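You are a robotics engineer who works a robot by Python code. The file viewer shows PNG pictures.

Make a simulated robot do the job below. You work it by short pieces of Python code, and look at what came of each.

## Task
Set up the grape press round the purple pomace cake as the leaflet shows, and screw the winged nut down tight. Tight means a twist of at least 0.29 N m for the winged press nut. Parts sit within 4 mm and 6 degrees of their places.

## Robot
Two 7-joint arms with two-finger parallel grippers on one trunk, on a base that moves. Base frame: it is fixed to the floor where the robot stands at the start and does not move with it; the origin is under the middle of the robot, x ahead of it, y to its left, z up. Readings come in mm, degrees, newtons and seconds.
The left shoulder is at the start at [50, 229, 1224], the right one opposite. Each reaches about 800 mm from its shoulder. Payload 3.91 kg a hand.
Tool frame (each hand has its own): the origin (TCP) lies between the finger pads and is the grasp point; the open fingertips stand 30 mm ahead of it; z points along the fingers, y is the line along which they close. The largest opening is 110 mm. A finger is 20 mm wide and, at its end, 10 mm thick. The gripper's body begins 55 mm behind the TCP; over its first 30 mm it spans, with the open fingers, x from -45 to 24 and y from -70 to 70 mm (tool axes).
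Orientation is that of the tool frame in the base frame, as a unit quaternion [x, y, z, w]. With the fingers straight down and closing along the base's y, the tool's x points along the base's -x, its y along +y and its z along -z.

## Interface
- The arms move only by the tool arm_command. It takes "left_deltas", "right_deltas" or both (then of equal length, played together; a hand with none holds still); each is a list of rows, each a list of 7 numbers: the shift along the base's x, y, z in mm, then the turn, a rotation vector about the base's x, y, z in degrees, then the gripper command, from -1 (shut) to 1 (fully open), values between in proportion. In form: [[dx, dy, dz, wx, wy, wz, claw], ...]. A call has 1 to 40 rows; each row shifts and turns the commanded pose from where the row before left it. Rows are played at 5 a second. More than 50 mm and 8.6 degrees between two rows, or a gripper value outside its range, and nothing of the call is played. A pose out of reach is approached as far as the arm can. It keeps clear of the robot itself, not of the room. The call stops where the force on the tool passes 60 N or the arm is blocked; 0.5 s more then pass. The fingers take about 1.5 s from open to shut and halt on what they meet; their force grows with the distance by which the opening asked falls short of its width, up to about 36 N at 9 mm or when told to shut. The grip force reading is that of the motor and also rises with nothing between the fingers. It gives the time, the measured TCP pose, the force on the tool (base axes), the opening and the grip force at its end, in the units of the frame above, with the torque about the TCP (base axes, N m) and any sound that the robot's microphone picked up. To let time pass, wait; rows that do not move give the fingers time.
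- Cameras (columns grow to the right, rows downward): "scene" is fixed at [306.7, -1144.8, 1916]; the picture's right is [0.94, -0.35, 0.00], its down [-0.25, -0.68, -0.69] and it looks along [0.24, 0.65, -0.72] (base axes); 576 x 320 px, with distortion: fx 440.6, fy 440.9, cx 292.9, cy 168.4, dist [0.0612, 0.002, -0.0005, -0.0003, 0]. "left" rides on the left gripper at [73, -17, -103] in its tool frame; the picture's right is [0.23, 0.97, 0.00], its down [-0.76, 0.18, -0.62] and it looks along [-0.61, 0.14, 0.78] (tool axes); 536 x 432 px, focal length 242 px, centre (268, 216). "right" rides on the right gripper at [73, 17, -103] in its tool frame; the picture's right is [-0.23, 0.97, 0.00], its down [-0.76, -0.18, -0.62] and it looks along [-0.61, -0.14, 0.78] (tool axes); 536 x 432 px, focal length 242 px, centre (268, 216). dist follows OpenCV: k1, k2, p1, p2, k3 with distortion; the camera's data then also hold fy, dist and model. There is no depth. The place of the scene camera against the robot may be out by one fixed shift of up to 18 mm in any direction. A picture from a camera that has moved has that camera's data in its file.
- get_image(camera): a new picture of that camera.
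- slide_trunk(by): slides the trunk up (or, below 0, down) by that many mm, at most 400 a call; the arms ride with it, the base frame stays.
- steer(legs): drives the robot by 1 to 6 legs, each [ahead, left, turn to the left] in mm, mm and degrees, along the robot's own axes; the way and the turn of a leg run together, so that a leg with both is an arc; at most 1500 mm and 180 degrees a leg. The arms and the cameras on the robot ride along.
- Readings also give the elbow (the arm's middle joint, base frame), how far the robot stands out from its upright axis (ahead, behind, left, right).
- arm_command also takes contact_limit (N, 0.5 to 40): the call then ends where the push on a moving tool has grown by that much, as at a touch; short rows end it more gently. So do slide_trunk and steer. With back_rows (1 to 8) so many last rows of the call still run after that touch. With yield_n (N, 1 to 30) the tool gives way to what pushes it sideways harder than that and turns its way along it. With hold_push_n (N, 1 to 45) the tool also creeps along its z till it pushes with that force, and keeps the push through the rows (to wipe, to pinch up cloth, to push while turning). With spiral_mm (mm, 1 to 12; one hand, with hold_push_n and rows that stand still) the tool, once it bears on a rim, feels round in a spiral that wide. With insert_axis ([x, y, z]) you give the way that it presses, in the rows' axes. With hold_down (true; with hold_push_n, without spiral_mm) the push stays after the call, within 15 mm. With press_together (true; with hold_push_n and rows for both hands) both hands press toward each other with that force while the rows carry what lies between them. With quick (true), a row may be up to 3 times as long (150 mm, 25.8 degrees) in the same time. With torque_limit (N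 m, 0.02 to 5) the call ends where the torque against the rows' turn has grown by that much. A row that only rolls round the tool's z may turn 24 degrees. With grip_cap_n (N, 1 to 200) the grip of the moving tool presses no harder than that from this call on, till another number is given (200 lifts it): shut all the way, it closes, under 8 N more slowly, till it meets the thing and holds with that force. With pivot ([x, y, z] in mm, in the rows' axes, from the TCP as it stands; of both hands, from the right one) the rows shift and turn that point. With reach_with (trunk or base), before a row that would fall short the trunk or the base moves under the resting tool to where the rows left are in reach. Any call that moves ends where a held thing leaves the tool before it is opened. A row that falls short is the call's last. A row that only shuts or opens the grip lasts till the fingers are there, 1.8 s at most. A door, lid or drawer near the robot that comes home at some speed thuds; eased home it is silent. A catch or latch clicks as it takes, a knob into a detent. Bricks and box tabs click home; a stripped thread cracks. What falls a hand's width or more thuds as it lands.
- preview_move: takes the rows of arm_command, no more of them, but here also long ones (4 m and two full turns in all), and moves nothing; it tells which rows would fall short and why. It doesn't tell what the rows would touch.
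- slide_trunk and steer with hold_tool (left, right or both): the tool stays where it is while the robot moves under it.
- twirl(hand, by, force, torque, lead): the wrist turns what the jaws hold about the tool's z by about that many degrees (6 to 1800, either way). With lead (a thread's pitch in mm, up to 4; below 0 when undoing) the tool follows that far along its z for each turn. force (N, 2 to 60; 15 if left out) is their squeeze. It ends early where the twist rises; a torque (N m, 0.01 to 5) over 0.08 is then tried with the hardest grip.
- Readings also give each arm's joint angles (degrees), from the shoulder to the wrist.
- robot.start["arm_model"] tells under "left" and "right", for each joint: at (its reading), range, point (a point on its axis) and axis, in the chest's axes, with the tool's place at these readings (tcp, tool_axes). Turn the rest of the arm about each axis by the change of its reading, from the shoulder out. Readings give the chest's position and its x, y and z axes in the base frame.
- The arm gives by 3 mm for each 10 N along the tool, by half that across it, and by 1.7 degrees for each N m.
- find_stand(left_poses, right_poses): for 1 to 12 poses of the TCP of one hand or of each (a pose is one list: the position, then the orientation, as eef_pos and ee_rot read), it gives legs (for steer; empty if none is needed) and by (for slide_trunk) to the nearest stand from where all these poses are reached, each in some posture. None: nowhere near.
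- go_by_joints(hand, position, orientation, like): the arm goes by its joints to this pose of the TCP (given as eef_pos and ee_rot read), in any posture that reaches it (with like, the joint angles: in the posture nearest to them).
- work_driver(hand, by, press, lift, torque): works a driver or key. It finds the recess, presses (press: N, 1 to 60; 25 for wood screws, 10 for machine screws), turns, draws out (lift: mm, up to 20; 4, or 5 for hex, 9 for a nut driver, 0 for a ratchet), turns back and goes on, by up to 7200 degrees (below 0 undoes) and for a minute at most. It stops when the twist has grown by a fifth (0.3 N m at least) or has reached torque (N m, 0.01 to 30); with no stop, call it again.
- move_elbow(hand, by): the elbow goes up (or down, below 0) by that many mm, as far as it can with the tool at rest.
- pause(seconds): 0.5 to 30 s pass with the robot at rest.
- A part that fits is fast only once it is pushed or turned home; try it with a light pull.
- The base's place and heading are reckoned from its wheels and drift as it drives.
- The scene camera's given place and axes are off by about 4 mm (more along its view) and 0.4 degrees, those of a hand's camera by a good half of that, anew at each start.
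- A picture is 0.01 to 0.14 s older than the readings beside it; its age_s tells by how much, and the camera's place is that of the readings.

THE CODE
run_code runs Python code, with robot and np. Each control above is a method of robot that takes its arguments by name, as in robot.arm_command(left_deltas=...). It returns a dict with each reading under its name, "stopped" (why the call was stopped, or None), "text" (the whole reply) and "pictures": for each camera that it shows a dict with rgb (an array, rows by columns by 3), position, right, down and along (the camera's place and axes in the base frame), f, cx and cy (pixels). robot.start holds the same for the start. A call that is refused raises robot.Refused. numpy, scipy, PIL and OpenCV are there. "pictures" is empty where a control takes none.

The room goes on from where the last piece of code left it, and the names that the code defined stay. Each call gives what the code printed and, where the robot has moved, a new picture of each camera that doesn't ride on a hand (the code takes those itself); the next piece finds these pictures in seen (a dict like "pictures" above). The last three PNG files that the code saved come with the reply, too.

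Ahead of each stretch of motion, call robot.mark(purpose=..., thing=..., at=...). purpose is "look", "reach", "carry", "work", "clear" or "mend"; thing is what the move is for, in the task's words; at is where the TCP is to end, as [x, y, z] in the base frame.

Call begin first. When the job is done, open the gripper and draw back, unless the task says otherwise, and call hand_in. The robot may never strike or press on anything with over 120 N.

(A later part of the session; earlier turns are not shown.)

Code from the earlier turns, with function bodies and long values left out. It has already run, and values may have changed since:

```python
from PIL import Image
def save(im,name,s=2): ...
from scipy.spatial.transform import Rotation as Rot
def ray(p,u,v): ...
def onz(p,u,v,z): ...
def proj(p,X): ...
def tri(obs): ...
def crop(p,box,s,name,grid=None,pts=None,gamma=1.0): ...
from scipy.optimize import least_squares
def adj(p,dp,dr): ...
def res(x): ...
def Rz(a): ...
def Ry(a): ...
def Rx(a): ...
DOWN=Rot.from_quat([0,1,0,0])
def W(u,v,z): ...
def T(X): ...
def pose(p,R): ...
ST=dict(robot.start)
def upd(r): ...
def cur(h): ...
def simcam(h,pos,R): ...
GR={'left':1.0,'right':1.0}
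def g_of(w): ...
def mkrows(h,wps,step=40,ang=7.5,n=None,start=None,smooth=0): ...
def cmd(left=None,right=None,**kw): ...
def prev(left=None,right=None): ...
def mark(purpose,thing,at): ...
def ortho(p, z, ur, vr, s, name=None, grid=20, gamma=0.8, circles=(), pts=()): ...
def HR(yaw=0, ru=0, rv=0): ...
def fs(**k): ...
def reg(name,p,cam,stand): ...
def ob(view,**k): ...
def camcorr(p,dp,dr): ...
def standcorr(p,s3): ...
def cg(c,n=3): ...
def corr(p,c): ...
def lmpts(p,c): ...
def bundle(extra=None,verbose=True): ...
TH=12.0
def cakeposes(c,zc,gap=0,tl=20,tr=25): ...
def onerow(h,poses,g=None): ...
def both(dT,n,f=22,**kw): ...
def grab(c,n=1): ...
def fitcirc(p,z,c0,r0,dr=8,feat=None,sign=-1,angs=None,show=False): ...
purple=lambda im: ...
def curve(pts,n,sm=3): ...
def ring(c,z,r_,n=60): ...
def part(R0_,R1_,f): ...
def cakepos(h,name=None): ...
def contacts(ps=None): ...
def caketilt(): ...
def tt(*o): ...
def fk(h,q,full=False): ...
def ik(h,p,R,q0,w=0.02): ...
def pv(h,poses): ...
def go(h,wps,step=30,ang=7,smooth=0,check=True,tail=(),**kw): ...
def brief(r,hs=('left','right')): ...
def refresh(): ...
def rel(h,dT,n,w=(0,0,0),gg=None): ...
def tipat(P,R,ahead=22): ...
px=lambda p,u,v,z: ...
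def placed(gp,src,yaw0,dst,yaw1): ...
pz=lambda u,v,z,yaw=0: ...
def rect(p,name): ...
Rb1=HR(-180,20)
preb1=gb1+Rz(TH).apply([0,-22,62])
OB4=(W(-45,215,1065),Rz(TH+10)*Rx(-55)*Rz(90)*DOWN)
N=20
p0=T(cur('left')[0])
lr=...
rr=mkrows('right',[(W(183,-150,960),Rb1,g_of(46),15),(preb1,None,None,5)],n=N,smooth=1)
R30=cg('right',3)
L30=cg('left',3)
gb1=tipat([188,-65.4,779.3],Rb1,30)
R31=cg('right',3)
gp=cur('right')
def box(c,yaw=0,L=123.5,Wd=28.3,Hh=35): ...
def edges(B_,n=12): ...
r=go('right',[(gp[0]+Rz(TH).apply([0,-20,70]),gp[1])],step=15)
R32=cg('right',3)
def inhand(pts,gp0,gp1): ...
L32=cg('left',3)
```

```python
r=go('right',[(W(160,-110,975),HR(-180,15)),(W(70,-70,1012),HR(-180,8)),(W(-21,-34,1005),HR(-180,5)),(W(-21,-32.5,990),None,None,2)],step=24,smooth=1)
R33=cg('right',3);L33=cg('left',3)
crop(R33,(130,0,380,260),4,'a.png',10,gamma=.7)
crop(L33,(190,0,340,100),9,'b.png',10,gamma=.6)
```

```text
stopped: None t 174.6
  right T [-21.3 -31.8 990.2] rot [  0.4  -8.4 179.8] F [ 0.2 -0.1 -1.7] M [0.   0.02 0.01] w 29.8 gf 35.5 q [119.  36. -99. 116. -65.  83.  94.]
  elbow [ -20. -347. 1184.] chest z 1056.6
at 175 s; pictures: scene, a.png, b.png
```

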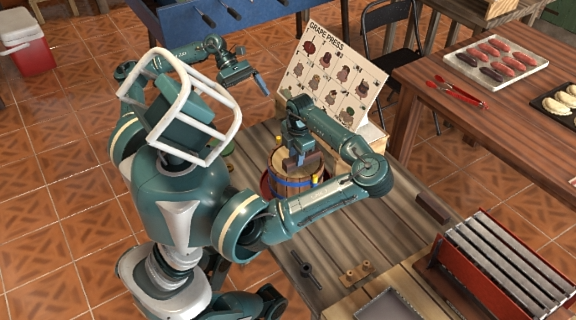

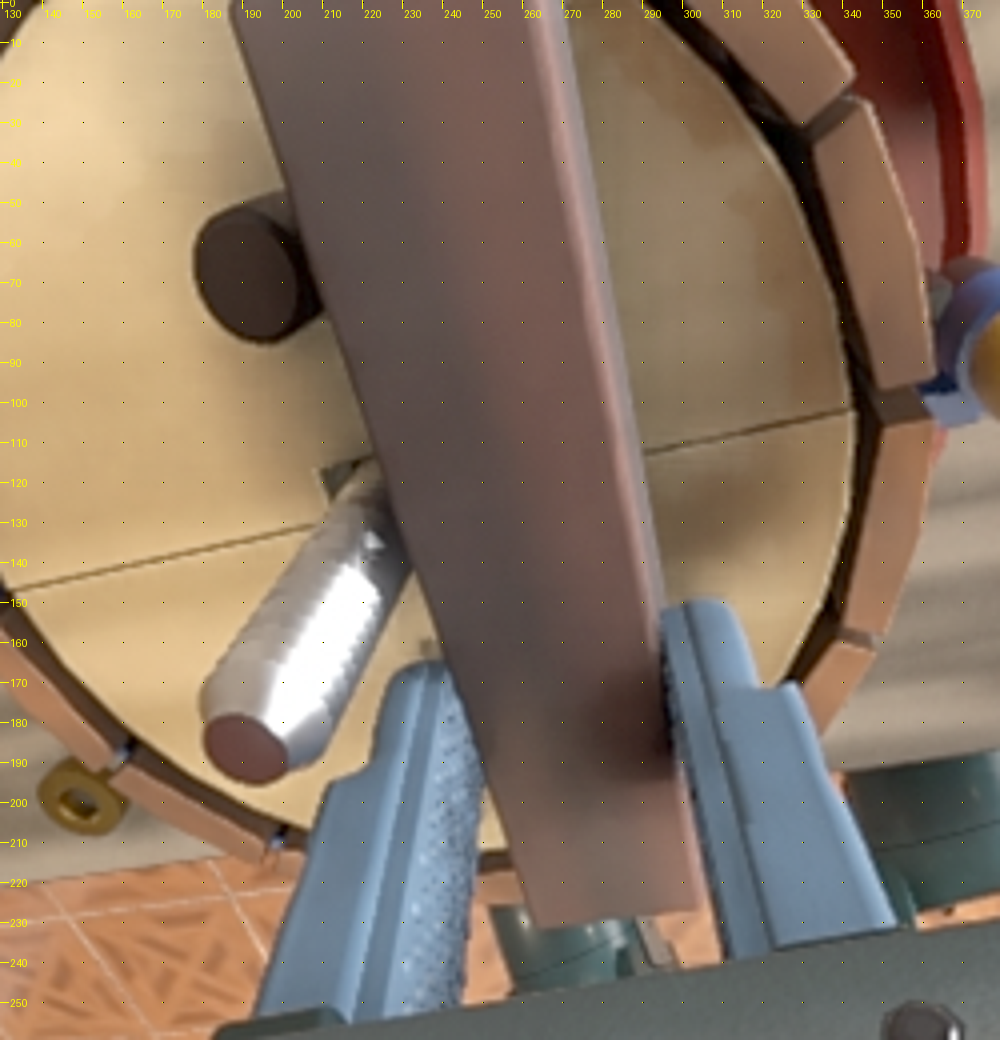

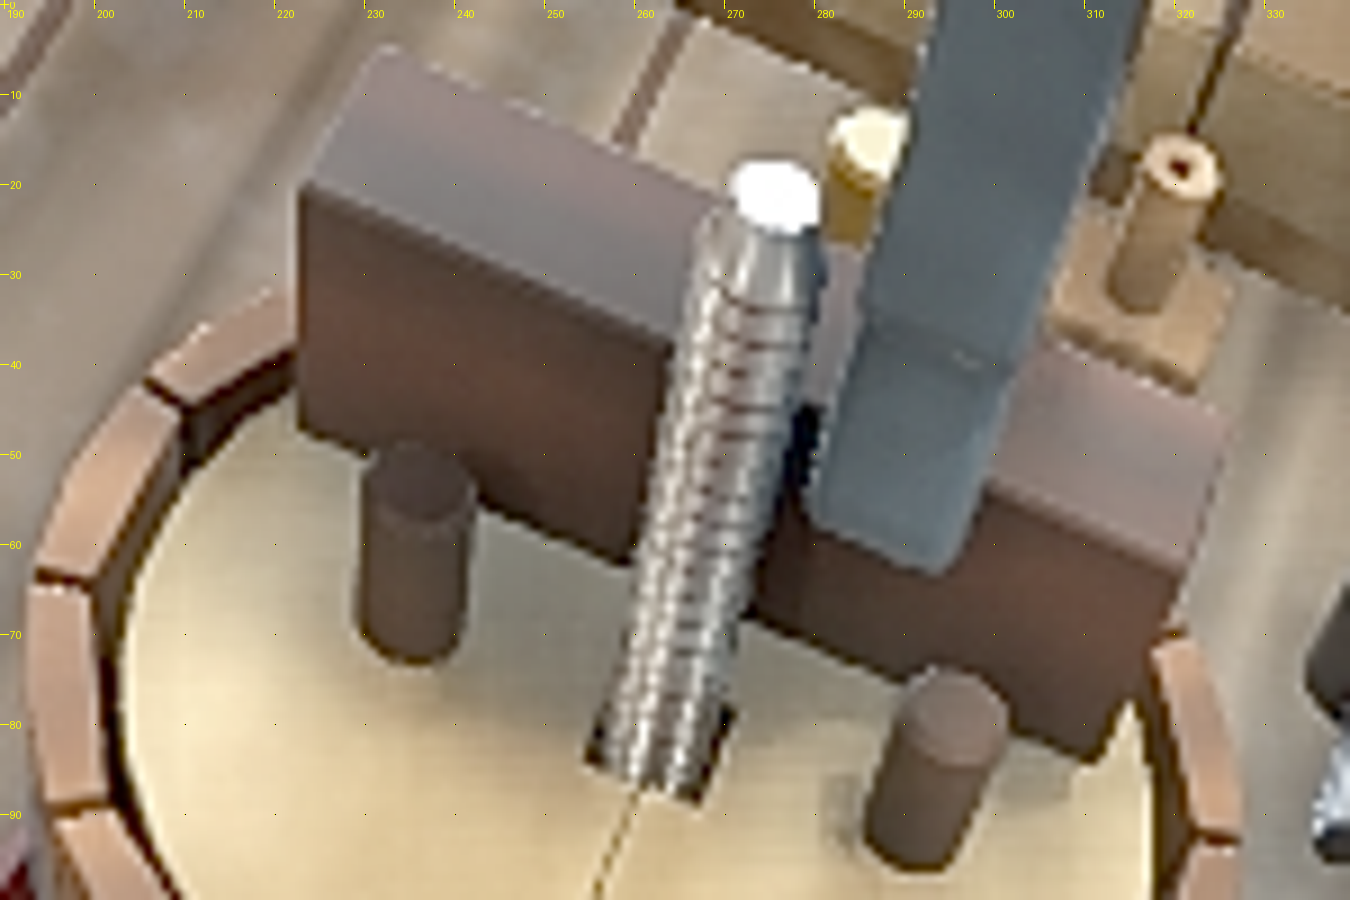

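```python
TIP=W(0,0,1002.2)
def anchor(p,uv,X=None):
    X=TIP if X is None else X
    o,d=ray(p,*uv); e=(X-o)-d*((X-o)@d); print('anchor shift',Rz(-TH).apply(e).round(1)); return adj(p,e,[0,0,0])
def fitblock(obs,lines=(),x0=(0,-30,940)):
    def corner(x,s_): return W(*(x[:3]+Rot.from_rotvec(x[3:6],degrees=True).apply([s_[0]*x[6]/2,s_[1]*x[7]/2,s_[2]*x[8]])))
    def f(x):
        r=[proj(p,corner(x,s_))[0]-uv for p,s_,uv in obs]
        for p,s0,s1,uv in lines:
            a,b=proj(p,corner(x,s0))[0],proj(p,corner(x,s1))[0]; e=(b-a)/np.linalg.norm(b-a); w=np.array(uv)-a; r.append([e[0]*w[1]-e[1]*w[0]])
        r.append((x[6:]-[123.5,28.3,34.5])/1.0); return np.concatenate(r)
    s_=least_squares(f,np.r_[x0,0,0,0,123.5,28.3,34.5]); print('block',s_.x.round(1),'rms',np.sqrt((s_.fun**2).mean()).round(2)); return s_.x
La=anchor(L33,(275.6,21.3));Ra=anchor(R33,(190.8,186.6))
xb=fitblock([(La,(1,1,1),(222.7,20)),(La,(1,-1,1),(232,4)),(La,(-1,1,1),(321,63)),(La,(-1,-1,1),(326.5,45.7)),(La,(1,1,0),(222.7,47.2)),(La,(-1,1,0),(311,84.6)),
 (Ra,(-1,1,1),(263.3,231.5)),(Ra,(-1,-1,1),(304,227)),(Ra,(1,1,1),(186.3,2))],
 [(Ra,(1,-1,0),(-1,-1,0),(270,0)),(Ra,(1,-1,0),(-1,-1,0),(295,150)),(Ra,(1,-1,1),(-1,-1,1),(262.5,0))])
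print('knob',T(onz(La,295.2,78.8,945)),T(onz(La,236,53,945)),T(onz(Ra,191.5,68,945)))
```

```text
anchor shift [-0.9 -0.  -0.1]
anchor shift [-0.   0.1  0. ]
block [ -0.5 -29.2 935.2  -0.5   0.   -0.2 122.7  28.6  34.3] rms 0.37
knob [-39.4  -2.8 945. ] [ 40.2  -3.8 945. ] [ 38.5   2.3 945. ]
at 175 s; pictures: none, as the robot has not moved
```

```python
z0=cur('right')[0][2]
r=cmd(right=rel('right',[0.3,-.2,-16],6),contact_limit=4)
print('bottom',xb[2]+cur('right')[0][2]-z0); assert xb[2]+cur('right')[0][2]-z0<927 and r['stopped']
mark('clear','press block',cur('right')[0]+[0,0,40])
r=cmd(right=[[0,0,0,0,0,0,g_of(38)]])
p0=T(cur('right')[0])
Rb2=HR(-90,0,-10); print(Rz(-TH).apply(Rb2.as_matrix().T).round(2))
gb2=tipat([337,-329.5,779],Rb2,30); preb2=gb2+Rz(TH).apply([-9,0,50]); print(T(gb2))
mark('reach','press block',gb2)
r=go('right',[(W(p0[0],p0[1]-2,p0[2]+30),None,None,2),(W(p0[0]+10,-90,1030),HR(-170,4),None,2.5),(W(300,-320,915),Rb2,g_of(46)),(preb2,None,None,3)],step=32,ang=7.5,smooth=1)
R34=cg('right',3);L34=cg('left',3)
ortho(R34,794,(290,380),(-400,-230),7,'a.png',10,gamma=.6)
crop(L34,(190,0,340,100),9,'b.png',10,gamma=.6,pts=proj(La,edges(box([0,-29.5,924]))))
```

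```text
stopped: stopped in row 5 (right hand): the force on the tool changed by as much as was asked; the commanded pose now lies on the row's line, as far along as the tool got t 176.2
  right T [-22.3 -31.9 980.1] rot [  0.1  -8.  179.8] F [ 0.7 -0.7  0.6] M [-0.02  0.04  0.01] w 29.7 gf 35.7 q [ 118.   36. -100.  117.  -67.   82.   94.]
  extra {'stopped in row 5 (right hand)': "the force on the tool changed by as much as was asked; the commanded pose now lies on the row's line, as far along as the tool got"}
bottom 925.0980336411408
stopped: None t 176.8
  right T [-22.3 -31.9 980. ] rot [  0.1  -8.  179.8] F [-0.4  0.4  0.1] M [-0.03  0.02  0.  ] w 38.1 gf 0.1 q [ 118.   36. -100.  117.  -67.   82.   94.]
  extra {'left_mean force': [0.0, -0.24, 0.22], 'right_mean force': [0.27, 0.16, 0.41]}
[[-0.    1.   -0.  ]
 [ 0.98  0.    0.17]
 [ 0.17  0.   -0.98]]
[ 331.8 -329.5  808.5]
stopped: None t 181.4
  right T [ 324.  -328.3  860.1] rot [  7.8  -7.7 -89.9] F [-0.4 -0.1 -0.5] M [ 0.01 -0.01  0.05] w 46.5 gf 0.0 q [  93.   44. -100.   42.  -85.   77.  -76.]
  elbow [  -3. -376. 1063.] chest z 1056.8
at 181 s; pictures: scene, a.png, b.png
```

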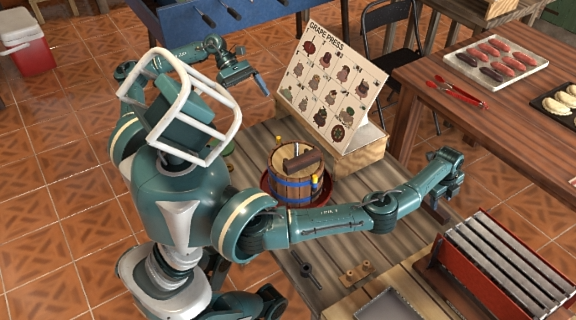

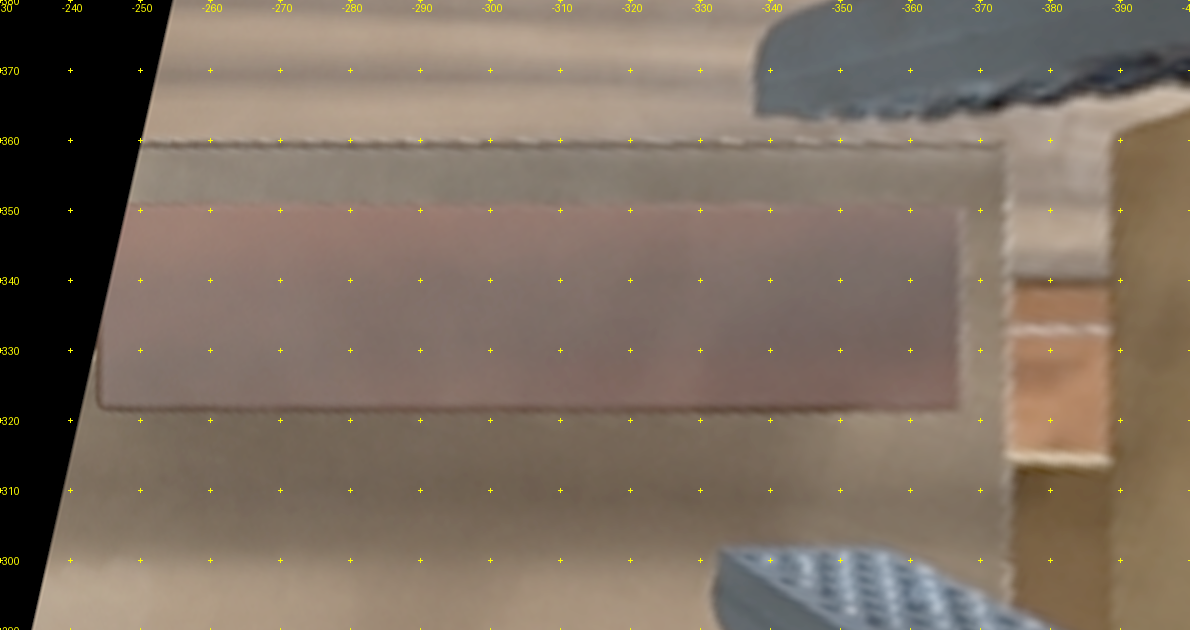

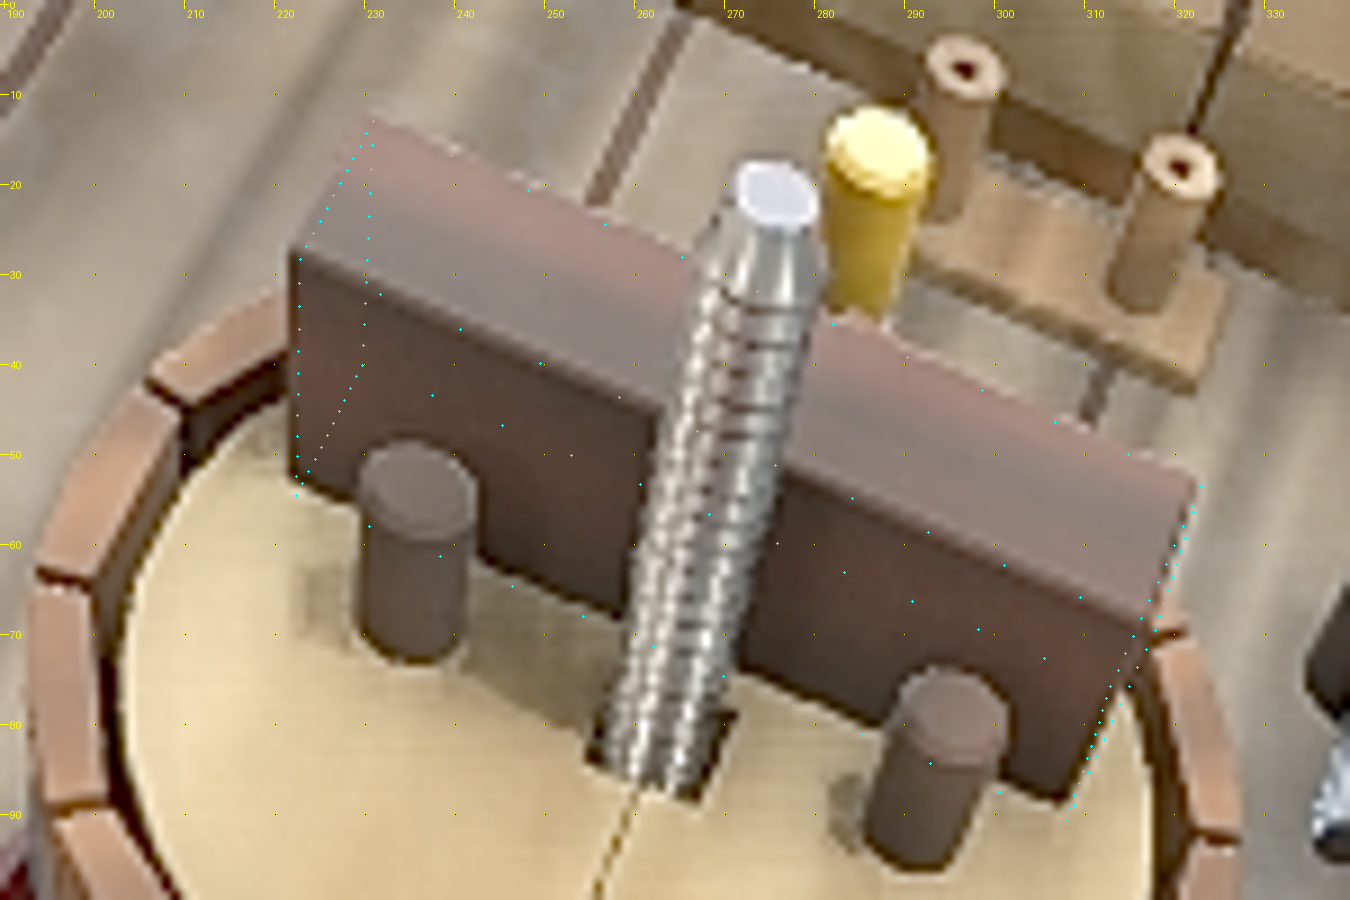

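```python
Rb2=HR(-90.1,0,-5); gb2=tipat([336.8,-327,779.5],Rb2,30)
r=go('right',[(gb2,Rb2)],step=12,tail=[-1,-1])
assert 26<r['right_grip_width']<32
mark('carry','press block',W(-21,30,978))
p0=T(cur('right')[0])
r=go('right',[(W(p0[0]-8,p0[1],850),None,None,2.5),(W(200,-230,1000),HR(-125,0,-2)),(W(10,-70,1075),HR(-178,-1)),(W(-21.5,30,1075),HR(-180,-1)),(W(-21.5,31,1020),None),(W(-21.5,30.5,992),None,None,2.5)],step=30,smooth=1)
R35=cg('right',3);L35=cg('left',3)
crop(R35,(150,0,400,260),4,'a.png',10,gamma=.7)
crop(L35,(190,10,340,135),9,'b.png',10,gamma=.6)
```

```text
Traceback (most recent call last):
  File "code77", line 3, in <module>
    r=go('right',[(gb2,Rb2)],step=12,tail=[-1,-1])
  File "code45", line 6, in go
    t=robot.preview_move(**{h+'_deltas':rows})['text']; assert 'every row' in t,t
                                                               ^^^^^^^^^^^^^^^^
AssertionError: right hand would fall short: row 5 (row 5: joint 4 at its end (1 is at the shoulder); short by 3.0 mm and 0.0 degrees; the last pose is in reach with the trunk moved by -50.0 mm; with reach_with the robot looks for a place from which the rows are in reach)
at 181 s; pictures: scene
```

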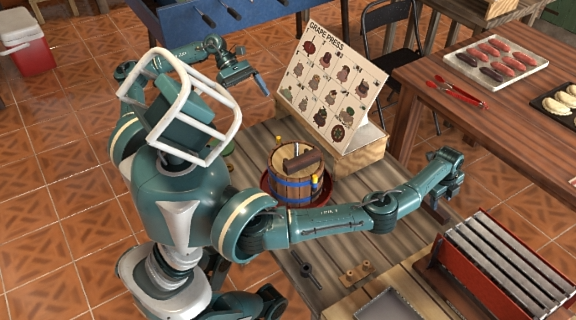

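```python
Rb2=HR(-90.1,0,-9); gb2=tipat([337,-327,779.5],Rb2,30)
mark('reach','press block',gb2)
r=go('right',[(gb2,Rb2)],step=12,tail=[-1,-1])
assert 26<r['right_grip_width']<32
mark('carry','press block',W(-21,30,978))
p0=T(cur('right')[0])
r=go('right',[(W(p0[0]-8,p0[1],850),None,None,2.5),(W(200,-230,1000),HR(-125,0,-3)),(W(10,-70,1075),HR(-178,-2)),(W(-21.5,31,1075),HR(-180,-2)),(W(-21.5,32,1020),None),(W(-21.5,31,992),None,None,2.5)],step=30,smooth=1)
R35=cg('right',3);L35=cg('left',3)
crop(R35,(150,0,400,260),4,'a.png',10,gamma=.7)
crop(L35,(190,10,340,135),9,'b.png',10,gamma=.6)
```

```text
stopped: None t 183.7
  right T [ 333.  -325.5  812.6] rot [  7.2  -7.2 -89.9] F [-0.1  0.3  4.3] M [-0.    0.09 -0.01] w 29.3 gf 35.9 q [ 86.  38. -98.  30. -84.  73. -81.]
  extra {'left_mean force': [0.0, 0.25, -0.05], 'right_mean force': [-1.1, 0.0, 3.94]}
  elbow [   6. -350. 1040.] chest z 1056.8
stopped: None t 189.5
  right T [-20.2  28.2 986.8] rot [  -0.3   -3.  -179.9] F [-0.1  0.2 -1.2] M [0.03 0.03 0.  ] w 29.3 gf 35.9 q [ 119.   20. -100.  103.  -63.   86.   95.]
  elbow [ -13. -264. 1195.] chest z 1057.2
at 190 s; pictures: scene, a.png, b.png
```

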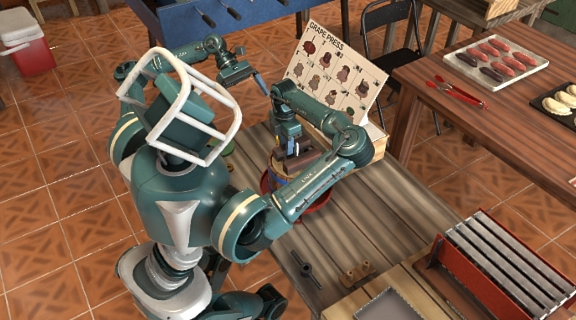

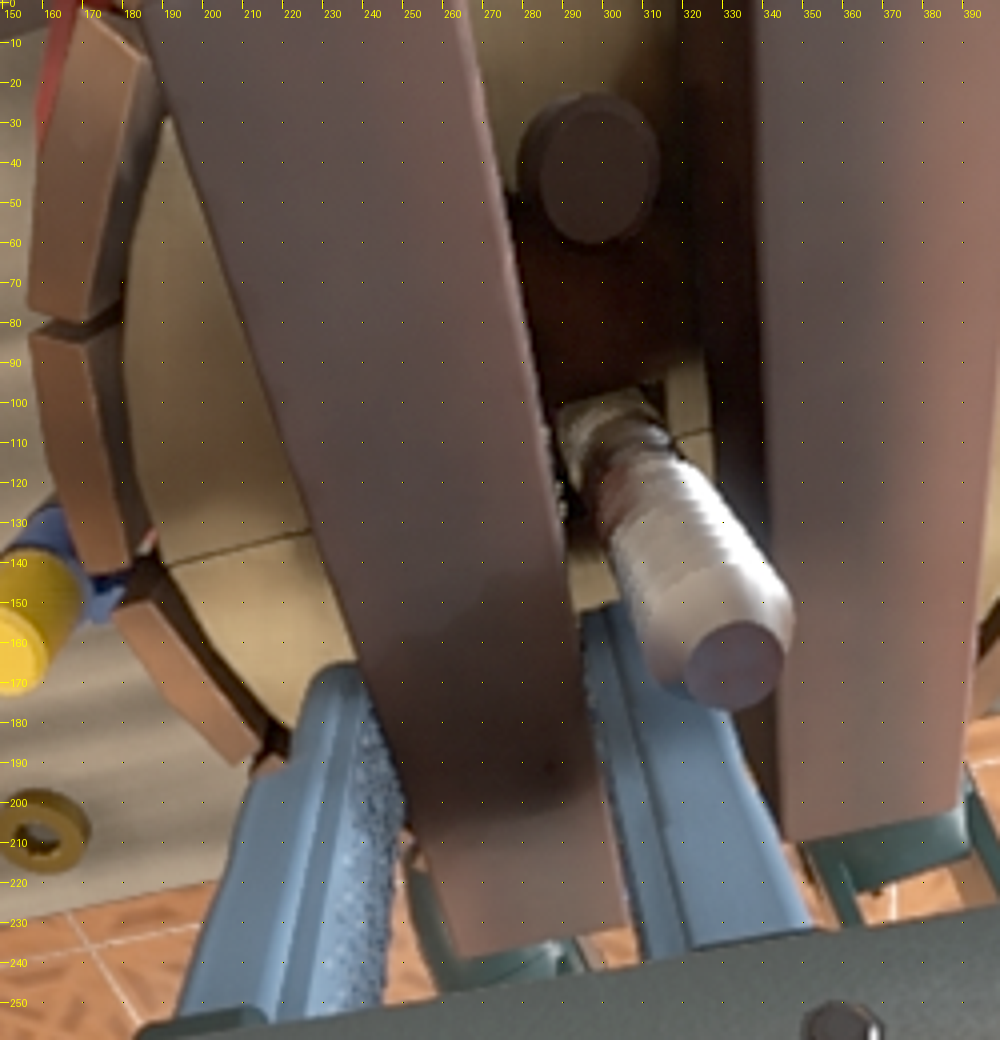

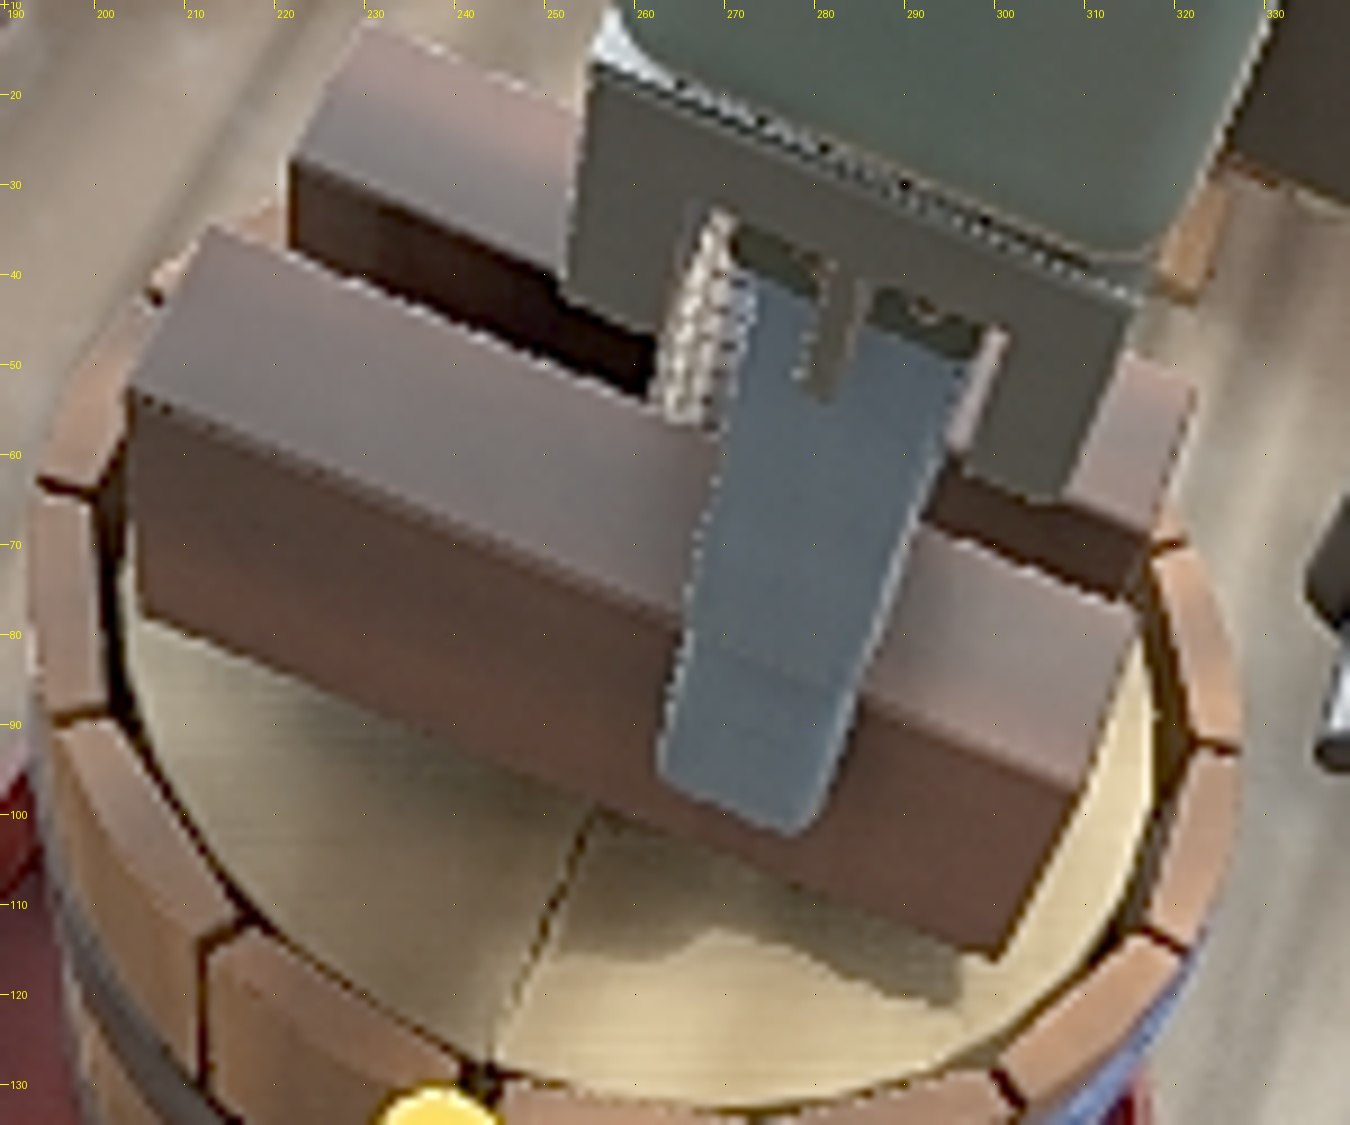

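```python
Ra=anchor(R35,(333.3,165.8))
xb=fitblock([(La,(1,1,1),(203.4,52.3)),(La,(1,-1,1),(213,34.3)),(La,(-1,1,1),(309.7,98)),(La,(-1,-1,1),(316.3,77.5)),(La,(1,1,0),(205.2,78)),(La,(-1,1,0),(300.3,116.5)),
 (Ra,(-1,1,1),(264.5,239)),(Ra,(-1,-1,1),(306,231.3))],
 [(Ra,(1,1,1),(-1,1,1),(184,5)),(Ra,(1,-1,1),(-1,-1,1),(266,0))],x0=(0,30,935))
print(T(cur('right')[0]))
```

```text
anchor shift [ 0.3 -0.3 -0.1]
block [  0.7  27.5 937.4  -1.2  -0.2   0.  123.5  29.1  34.3] rms 0.42
[-20.2  28.2 986.8]
at 190 s; pictures: none, as the robot has not moved
```

```python
z0=cur('right')[0][2]
r=cmd(right=rel('right',[-.7,2,-5],2,w=[.6,0,0])+rel('right',[0,0,-13],5),contact_limit=4)
print('bottom',xb[2]+cur('right')[0][2]-z0); assert xb[2]+cur('right')[0][2]-z0<927 and r['stopped']
mark('clear','press block',cur('right')[0]+[0,0,40])
r=cmd(right=[[0,0,0,0,0,0,g_of(37)]])
L36=cg('left',3);R36=cg('right',3)
crop(L36,(190,10,340,135),9,'b.png',10,gamma=.6,pts=proj(La,np.r_[edges(box([0,29.5,924.5],Hh=34.3)),edges(box([0,-29.5,924.5],Hh=34.3))]))
ortho(R36,958.8,(-80,70),(-70,70),7,'a.png',10,gamma=.6)
crop(L36,(325,35,370,100),16,'c.png',5,gamma=.6)
```

```text
stopped: stopped in row 7 (right hand): the force on the tool changed by as much as was asked; the commanded pose now lies on the row's line, as far along as the tool got t 191.3
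  right T [-20.6  31.9 977. ] rot [  -0.1   -2.5 -179.8] F [ 2.   0.3 -0.4] M [ 0.01  0.11 -0.02] w 29.2 gf 35.8 q [ 118.   20. -101.  104.  -65.   85.   96.]
  extra {'stopped in row 7 (right hand)': "the force on the tool changed by as much as was asked; the commanded pose now lies on the row's line, as far along as the tool got"}
bottom 927.6024063655695
Traceback (most recent call last):
  File "code80", line 4, in <module>
    print('bottom',xb[2]+cur('right')[0][2]-z0); assert xb[2]+cur('right')[0][2]-z0<927 and r['stopped']
                                                        ^^^^^^^^^^^^^^^^^^^^^^^^^^^^^^^^^^^^^^^^^^^^^^^^
AssertionError
at 191 s; pictures: scene
```

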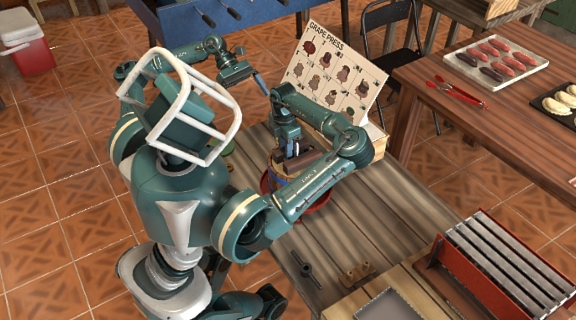

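```python
L36=cg('left',3);R36=cg('right',3)
crop(L36,(190,10,340,135),9,'b.png',10,gamma=.6,pts=proj(La,np.r_[edges(box([0,29.5,925],Hh=34.3)),edges(box([0,-29.5,925],Hh=34.3))]))
ortho(R36,959.3,(-80,70),(-70,70),7,'a.png',10,gamma=.6)
S36=cg('scene',4);crop(S36,(260,120,335,195),12,'c.png',5,gamma=.7)
```

```text
at 191 s; pictures: b.png, a.png, c.png
```

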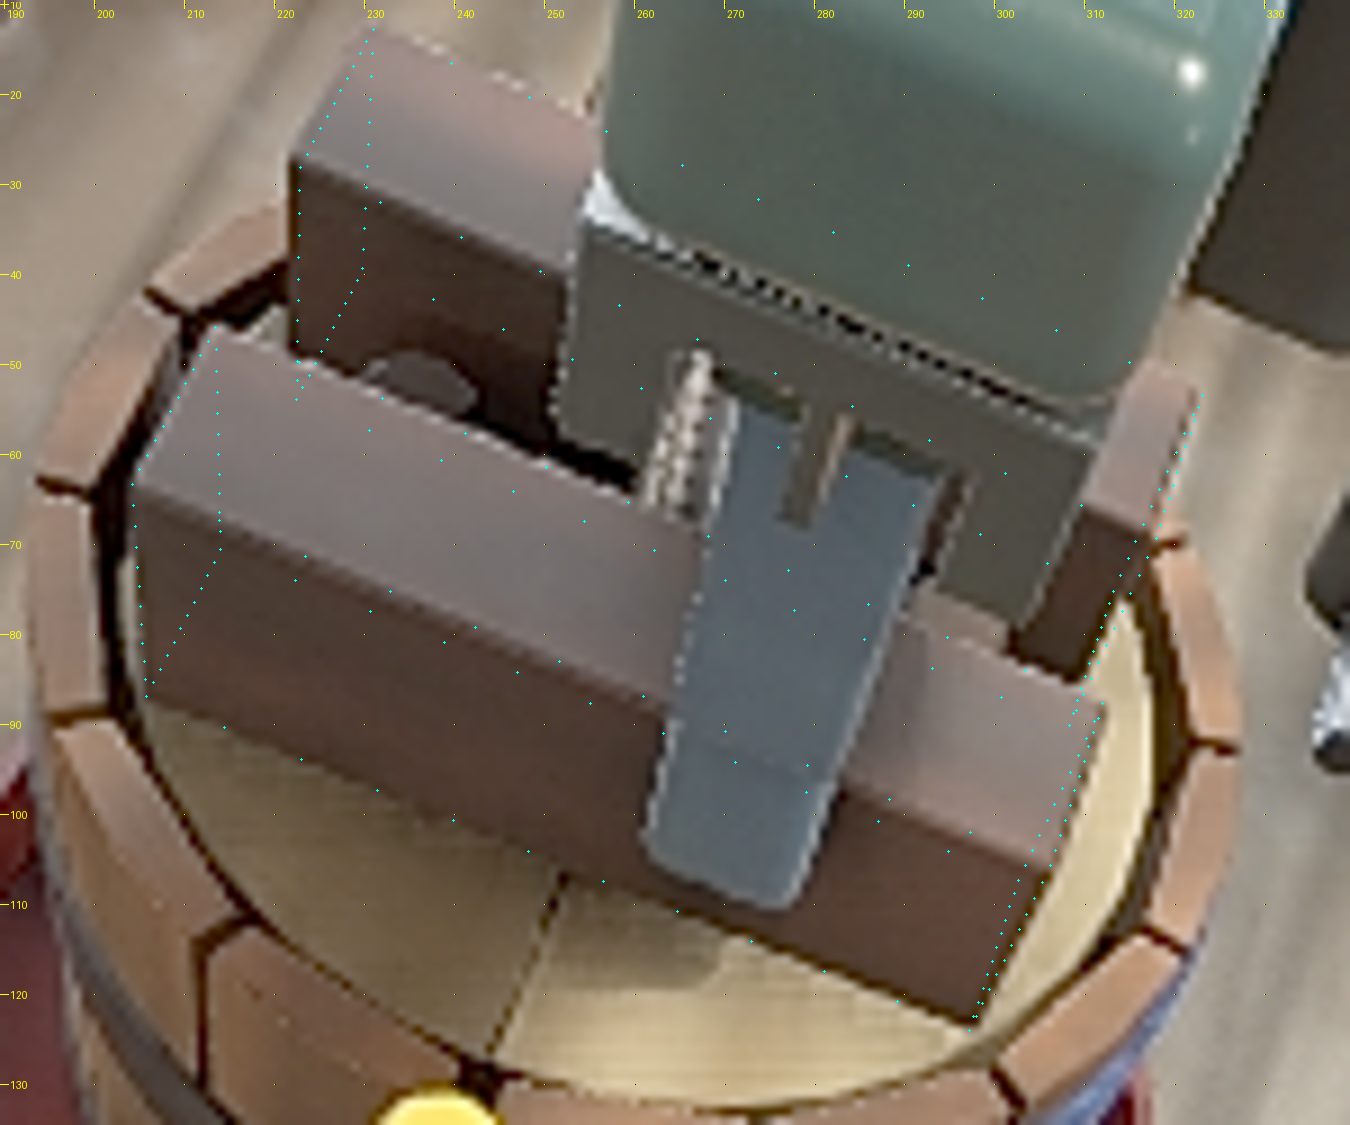

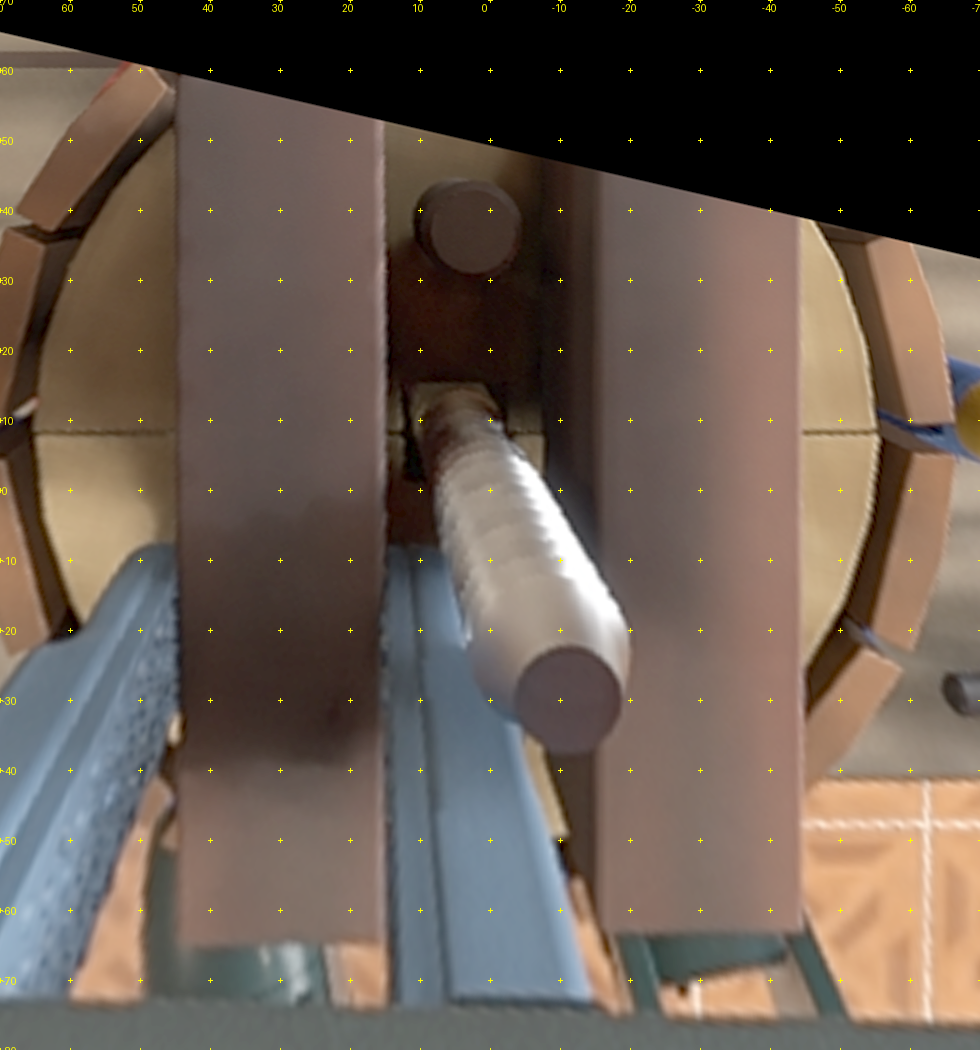

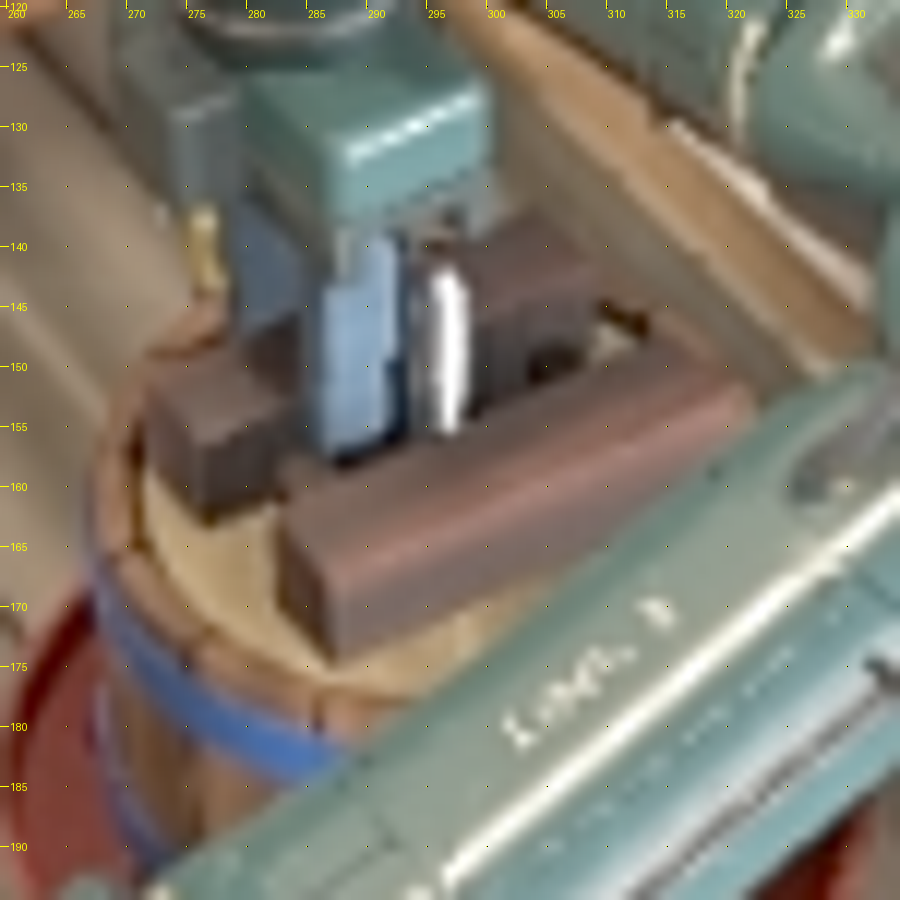

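```python
for h in ('left','right'):
    p,R=cur(h); print(h,T(p))
print(GR)
```

```text
left [ -44.   212.9 1064.1]
right [-20.6  31.9 977. ]
{'left': 1.0, 'right': -1.0}
at 191 s; pictures: none, as the robot has not moved
```

```python
R3=Rz(TH)*Rx(48)*Rz(-90)*DOWN
mark('clear','second block',W(50,-235,1090))
r=cmd(right=[[0,0,0,0,0,0,g_of(37)]]*2)
r=cmd(right=rel('right',[0,0,70],5),contact_limit=8)
pl=cg('left'); Image.fromarray(pl['rgb']).resize((1072,864)).save('l.png')
```

```text
stopped: None t 192.2
  right T [-20.6  31.9 976.9] rot [  -0.1   -2.5 -179.8] F [ 0.6 -0.1  0.8] M [ 0.01 -0.03  0.  ] w 37.4 gf 0.1 q [ 118.   20. -101.  104.  -65.   85.   96.]
  extra {'left_mean force': [0.03, -0.09, 0.15], 'right_mean force': [0.04, 0.19, -0.14]}
stopped: None t 195.3
  right T [ -22.1   30.6 1047. ] rot [  -0.1   -2.3 -179.7] F [-0.4  0.2  0.8] M [-0.03 -0.03  0.  ] w 37.4 gf 0.1 q [123.  20. -96.  98. -58.  93.  93.]
at 195 s; pictures: scene, l.png
```

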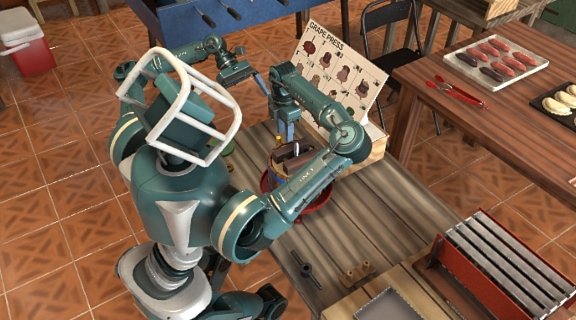

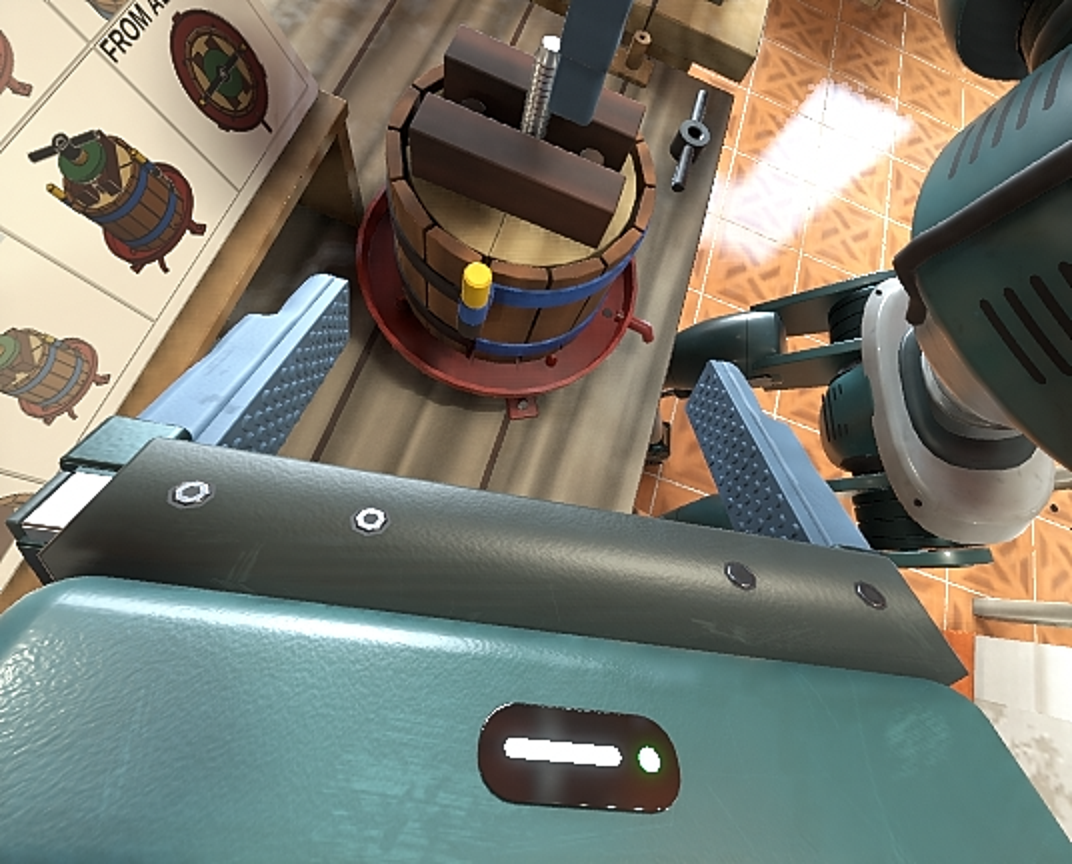

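```python
am=robot.start['arm_model']['right']
print(am)
print(ST['chest position'])
def pose(P,R): return [float(x) for x in np.r_[P,R.as_quat()]]
for yaw in (-90,90,0,180):
    r_=robot.find_stand(right_poses=[pose(W(-142.5,-271,793),HR(yaw)),pose(W(-142.5,-271,880),HR(yaw)),pose(W(0,0,1050),HR(yaw)),pose(W(0,0,1010),HR(yaw))])
    print(yaw,r_['text'])
```

```text
{'at': [-1.78, 109.8, 27.05, 132.09, -58.64, 93.98, -131.62], 'range': [[-66.0, 170.0], [-23.0, 147.0], [-147.0, 147.0], [2.0, 144.0], [-164.0, 164.0], [-115.0, 115.0], [-172.0, 172.0]], 'point': [[50.0, -164.6, 0.0], [50.0, -229.0, 0.0], [51.0, -316.5, 31.5], [71.3, -517.6, 112.9], [147.3, -458.0, 130.1], [282.6, -306.0, 144.3], [282.6, -306.0, 89.3]], 'axis': [[0.0, -1.0, 0.0], [-0.9995, 0.0, 0.031], [0.0105, -0.9409, 0.3385], [-0.4286, 0.3017, 0.8517], [0.6634, 0.745, 0.07], [-0.7468, 0.6651, -0.0002], [0.0006, 0.0003, -1.0]], 'slides': [False, False, False, False, False, False, False], 'tcp': [282.7, -306.0, -45.7], 'tool_axes': [[-1.0, 0.0012, -0.0006], [0.0012, 1.0, 0.0003], [0.0006, 0.0003, -1.0]]}
[269.8, -354.4, 1057.2]
-90 legs: []
by: 200.0
90 legs: []
by: 200.0
0 legs: []
by: 200.0
180 legs: []
by: 200.0
at 195 s; pictures: scene
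```

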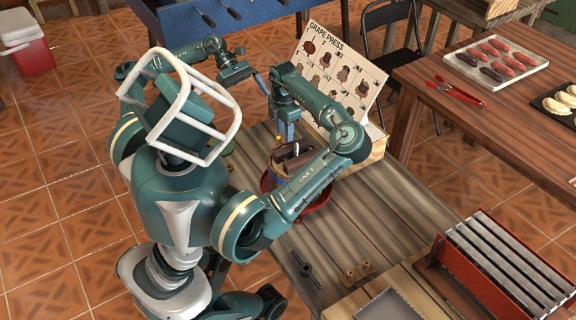

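```python
mark('reach','green plate',W(-113.7,344.8,860))
rl=mkrows('left',[(W(-100,320,960),part(cur('left')[1],HR(90),0.75),1),(W(-113.7,344.8,860),HR(90),1)],n=13,smooth=2)
rr=mkrows('right',[(W(0,-90,1085),part(cur('right')[1],R3,0.45),g_of(60)),(W(50,-235,1090),R3,g_of(60))],n=13,smooth=2)
print(np.abs(np.array(rl)).max(0),np.linalg.norm(np.array(rr)[:,3:6],axis=1).max())
_=prev(rl,rr)
```

```text
[ 8.68349633 10.50188835 24.20212033  4.45996813  1.32254916  0.77787222
  1.        ] 7.6819577732784605
every row is in reach
at 195 s; pictures: scene
```

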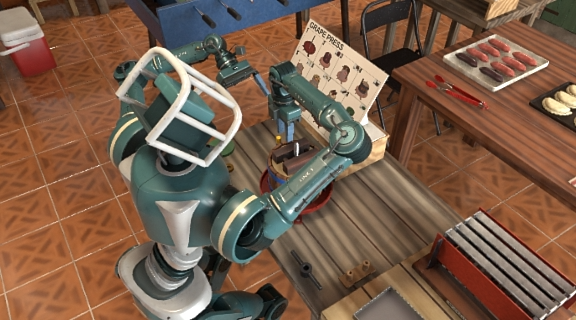

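```python
r=cmd(left=rl,right=rr)
pl=cg('left'); pr=cg('right')
Image.fromarray(pl['rgb']).resize((1072,864)).save('l.png'); Image.fromarray(pr['rgb']).resize((1072,864)).save('r.png')
_=ortho(pl,771,(-180,-50),(280,410),6,'o.png',circles=[(-113.7,344.8,49),(-113.7,344.8,9)])
```

```text
stopped: None t 198.4
  left T [-115.1  348.3  860.2] rot [ 0.1 -0.  89.9] F [ 1.1  1.2 -0.4] M [-0.03  0.01  0.  ] w 109.9 gf 0.0 q [ 90.  71. -91. 120. -91.  89. -56.]
  right T [  50.8 -236.8 1088.8] rot [ 37.4  37.8 -84.4] F [-0.1 -0.1  1. ] M [ 0.02 -0.01  0.  ] w 60.6 gf 0.1 q [106.  85. -77. 107. -44.  83. -43.]
at 198 s; pictures: scene, l.png, r.png, o.png
```

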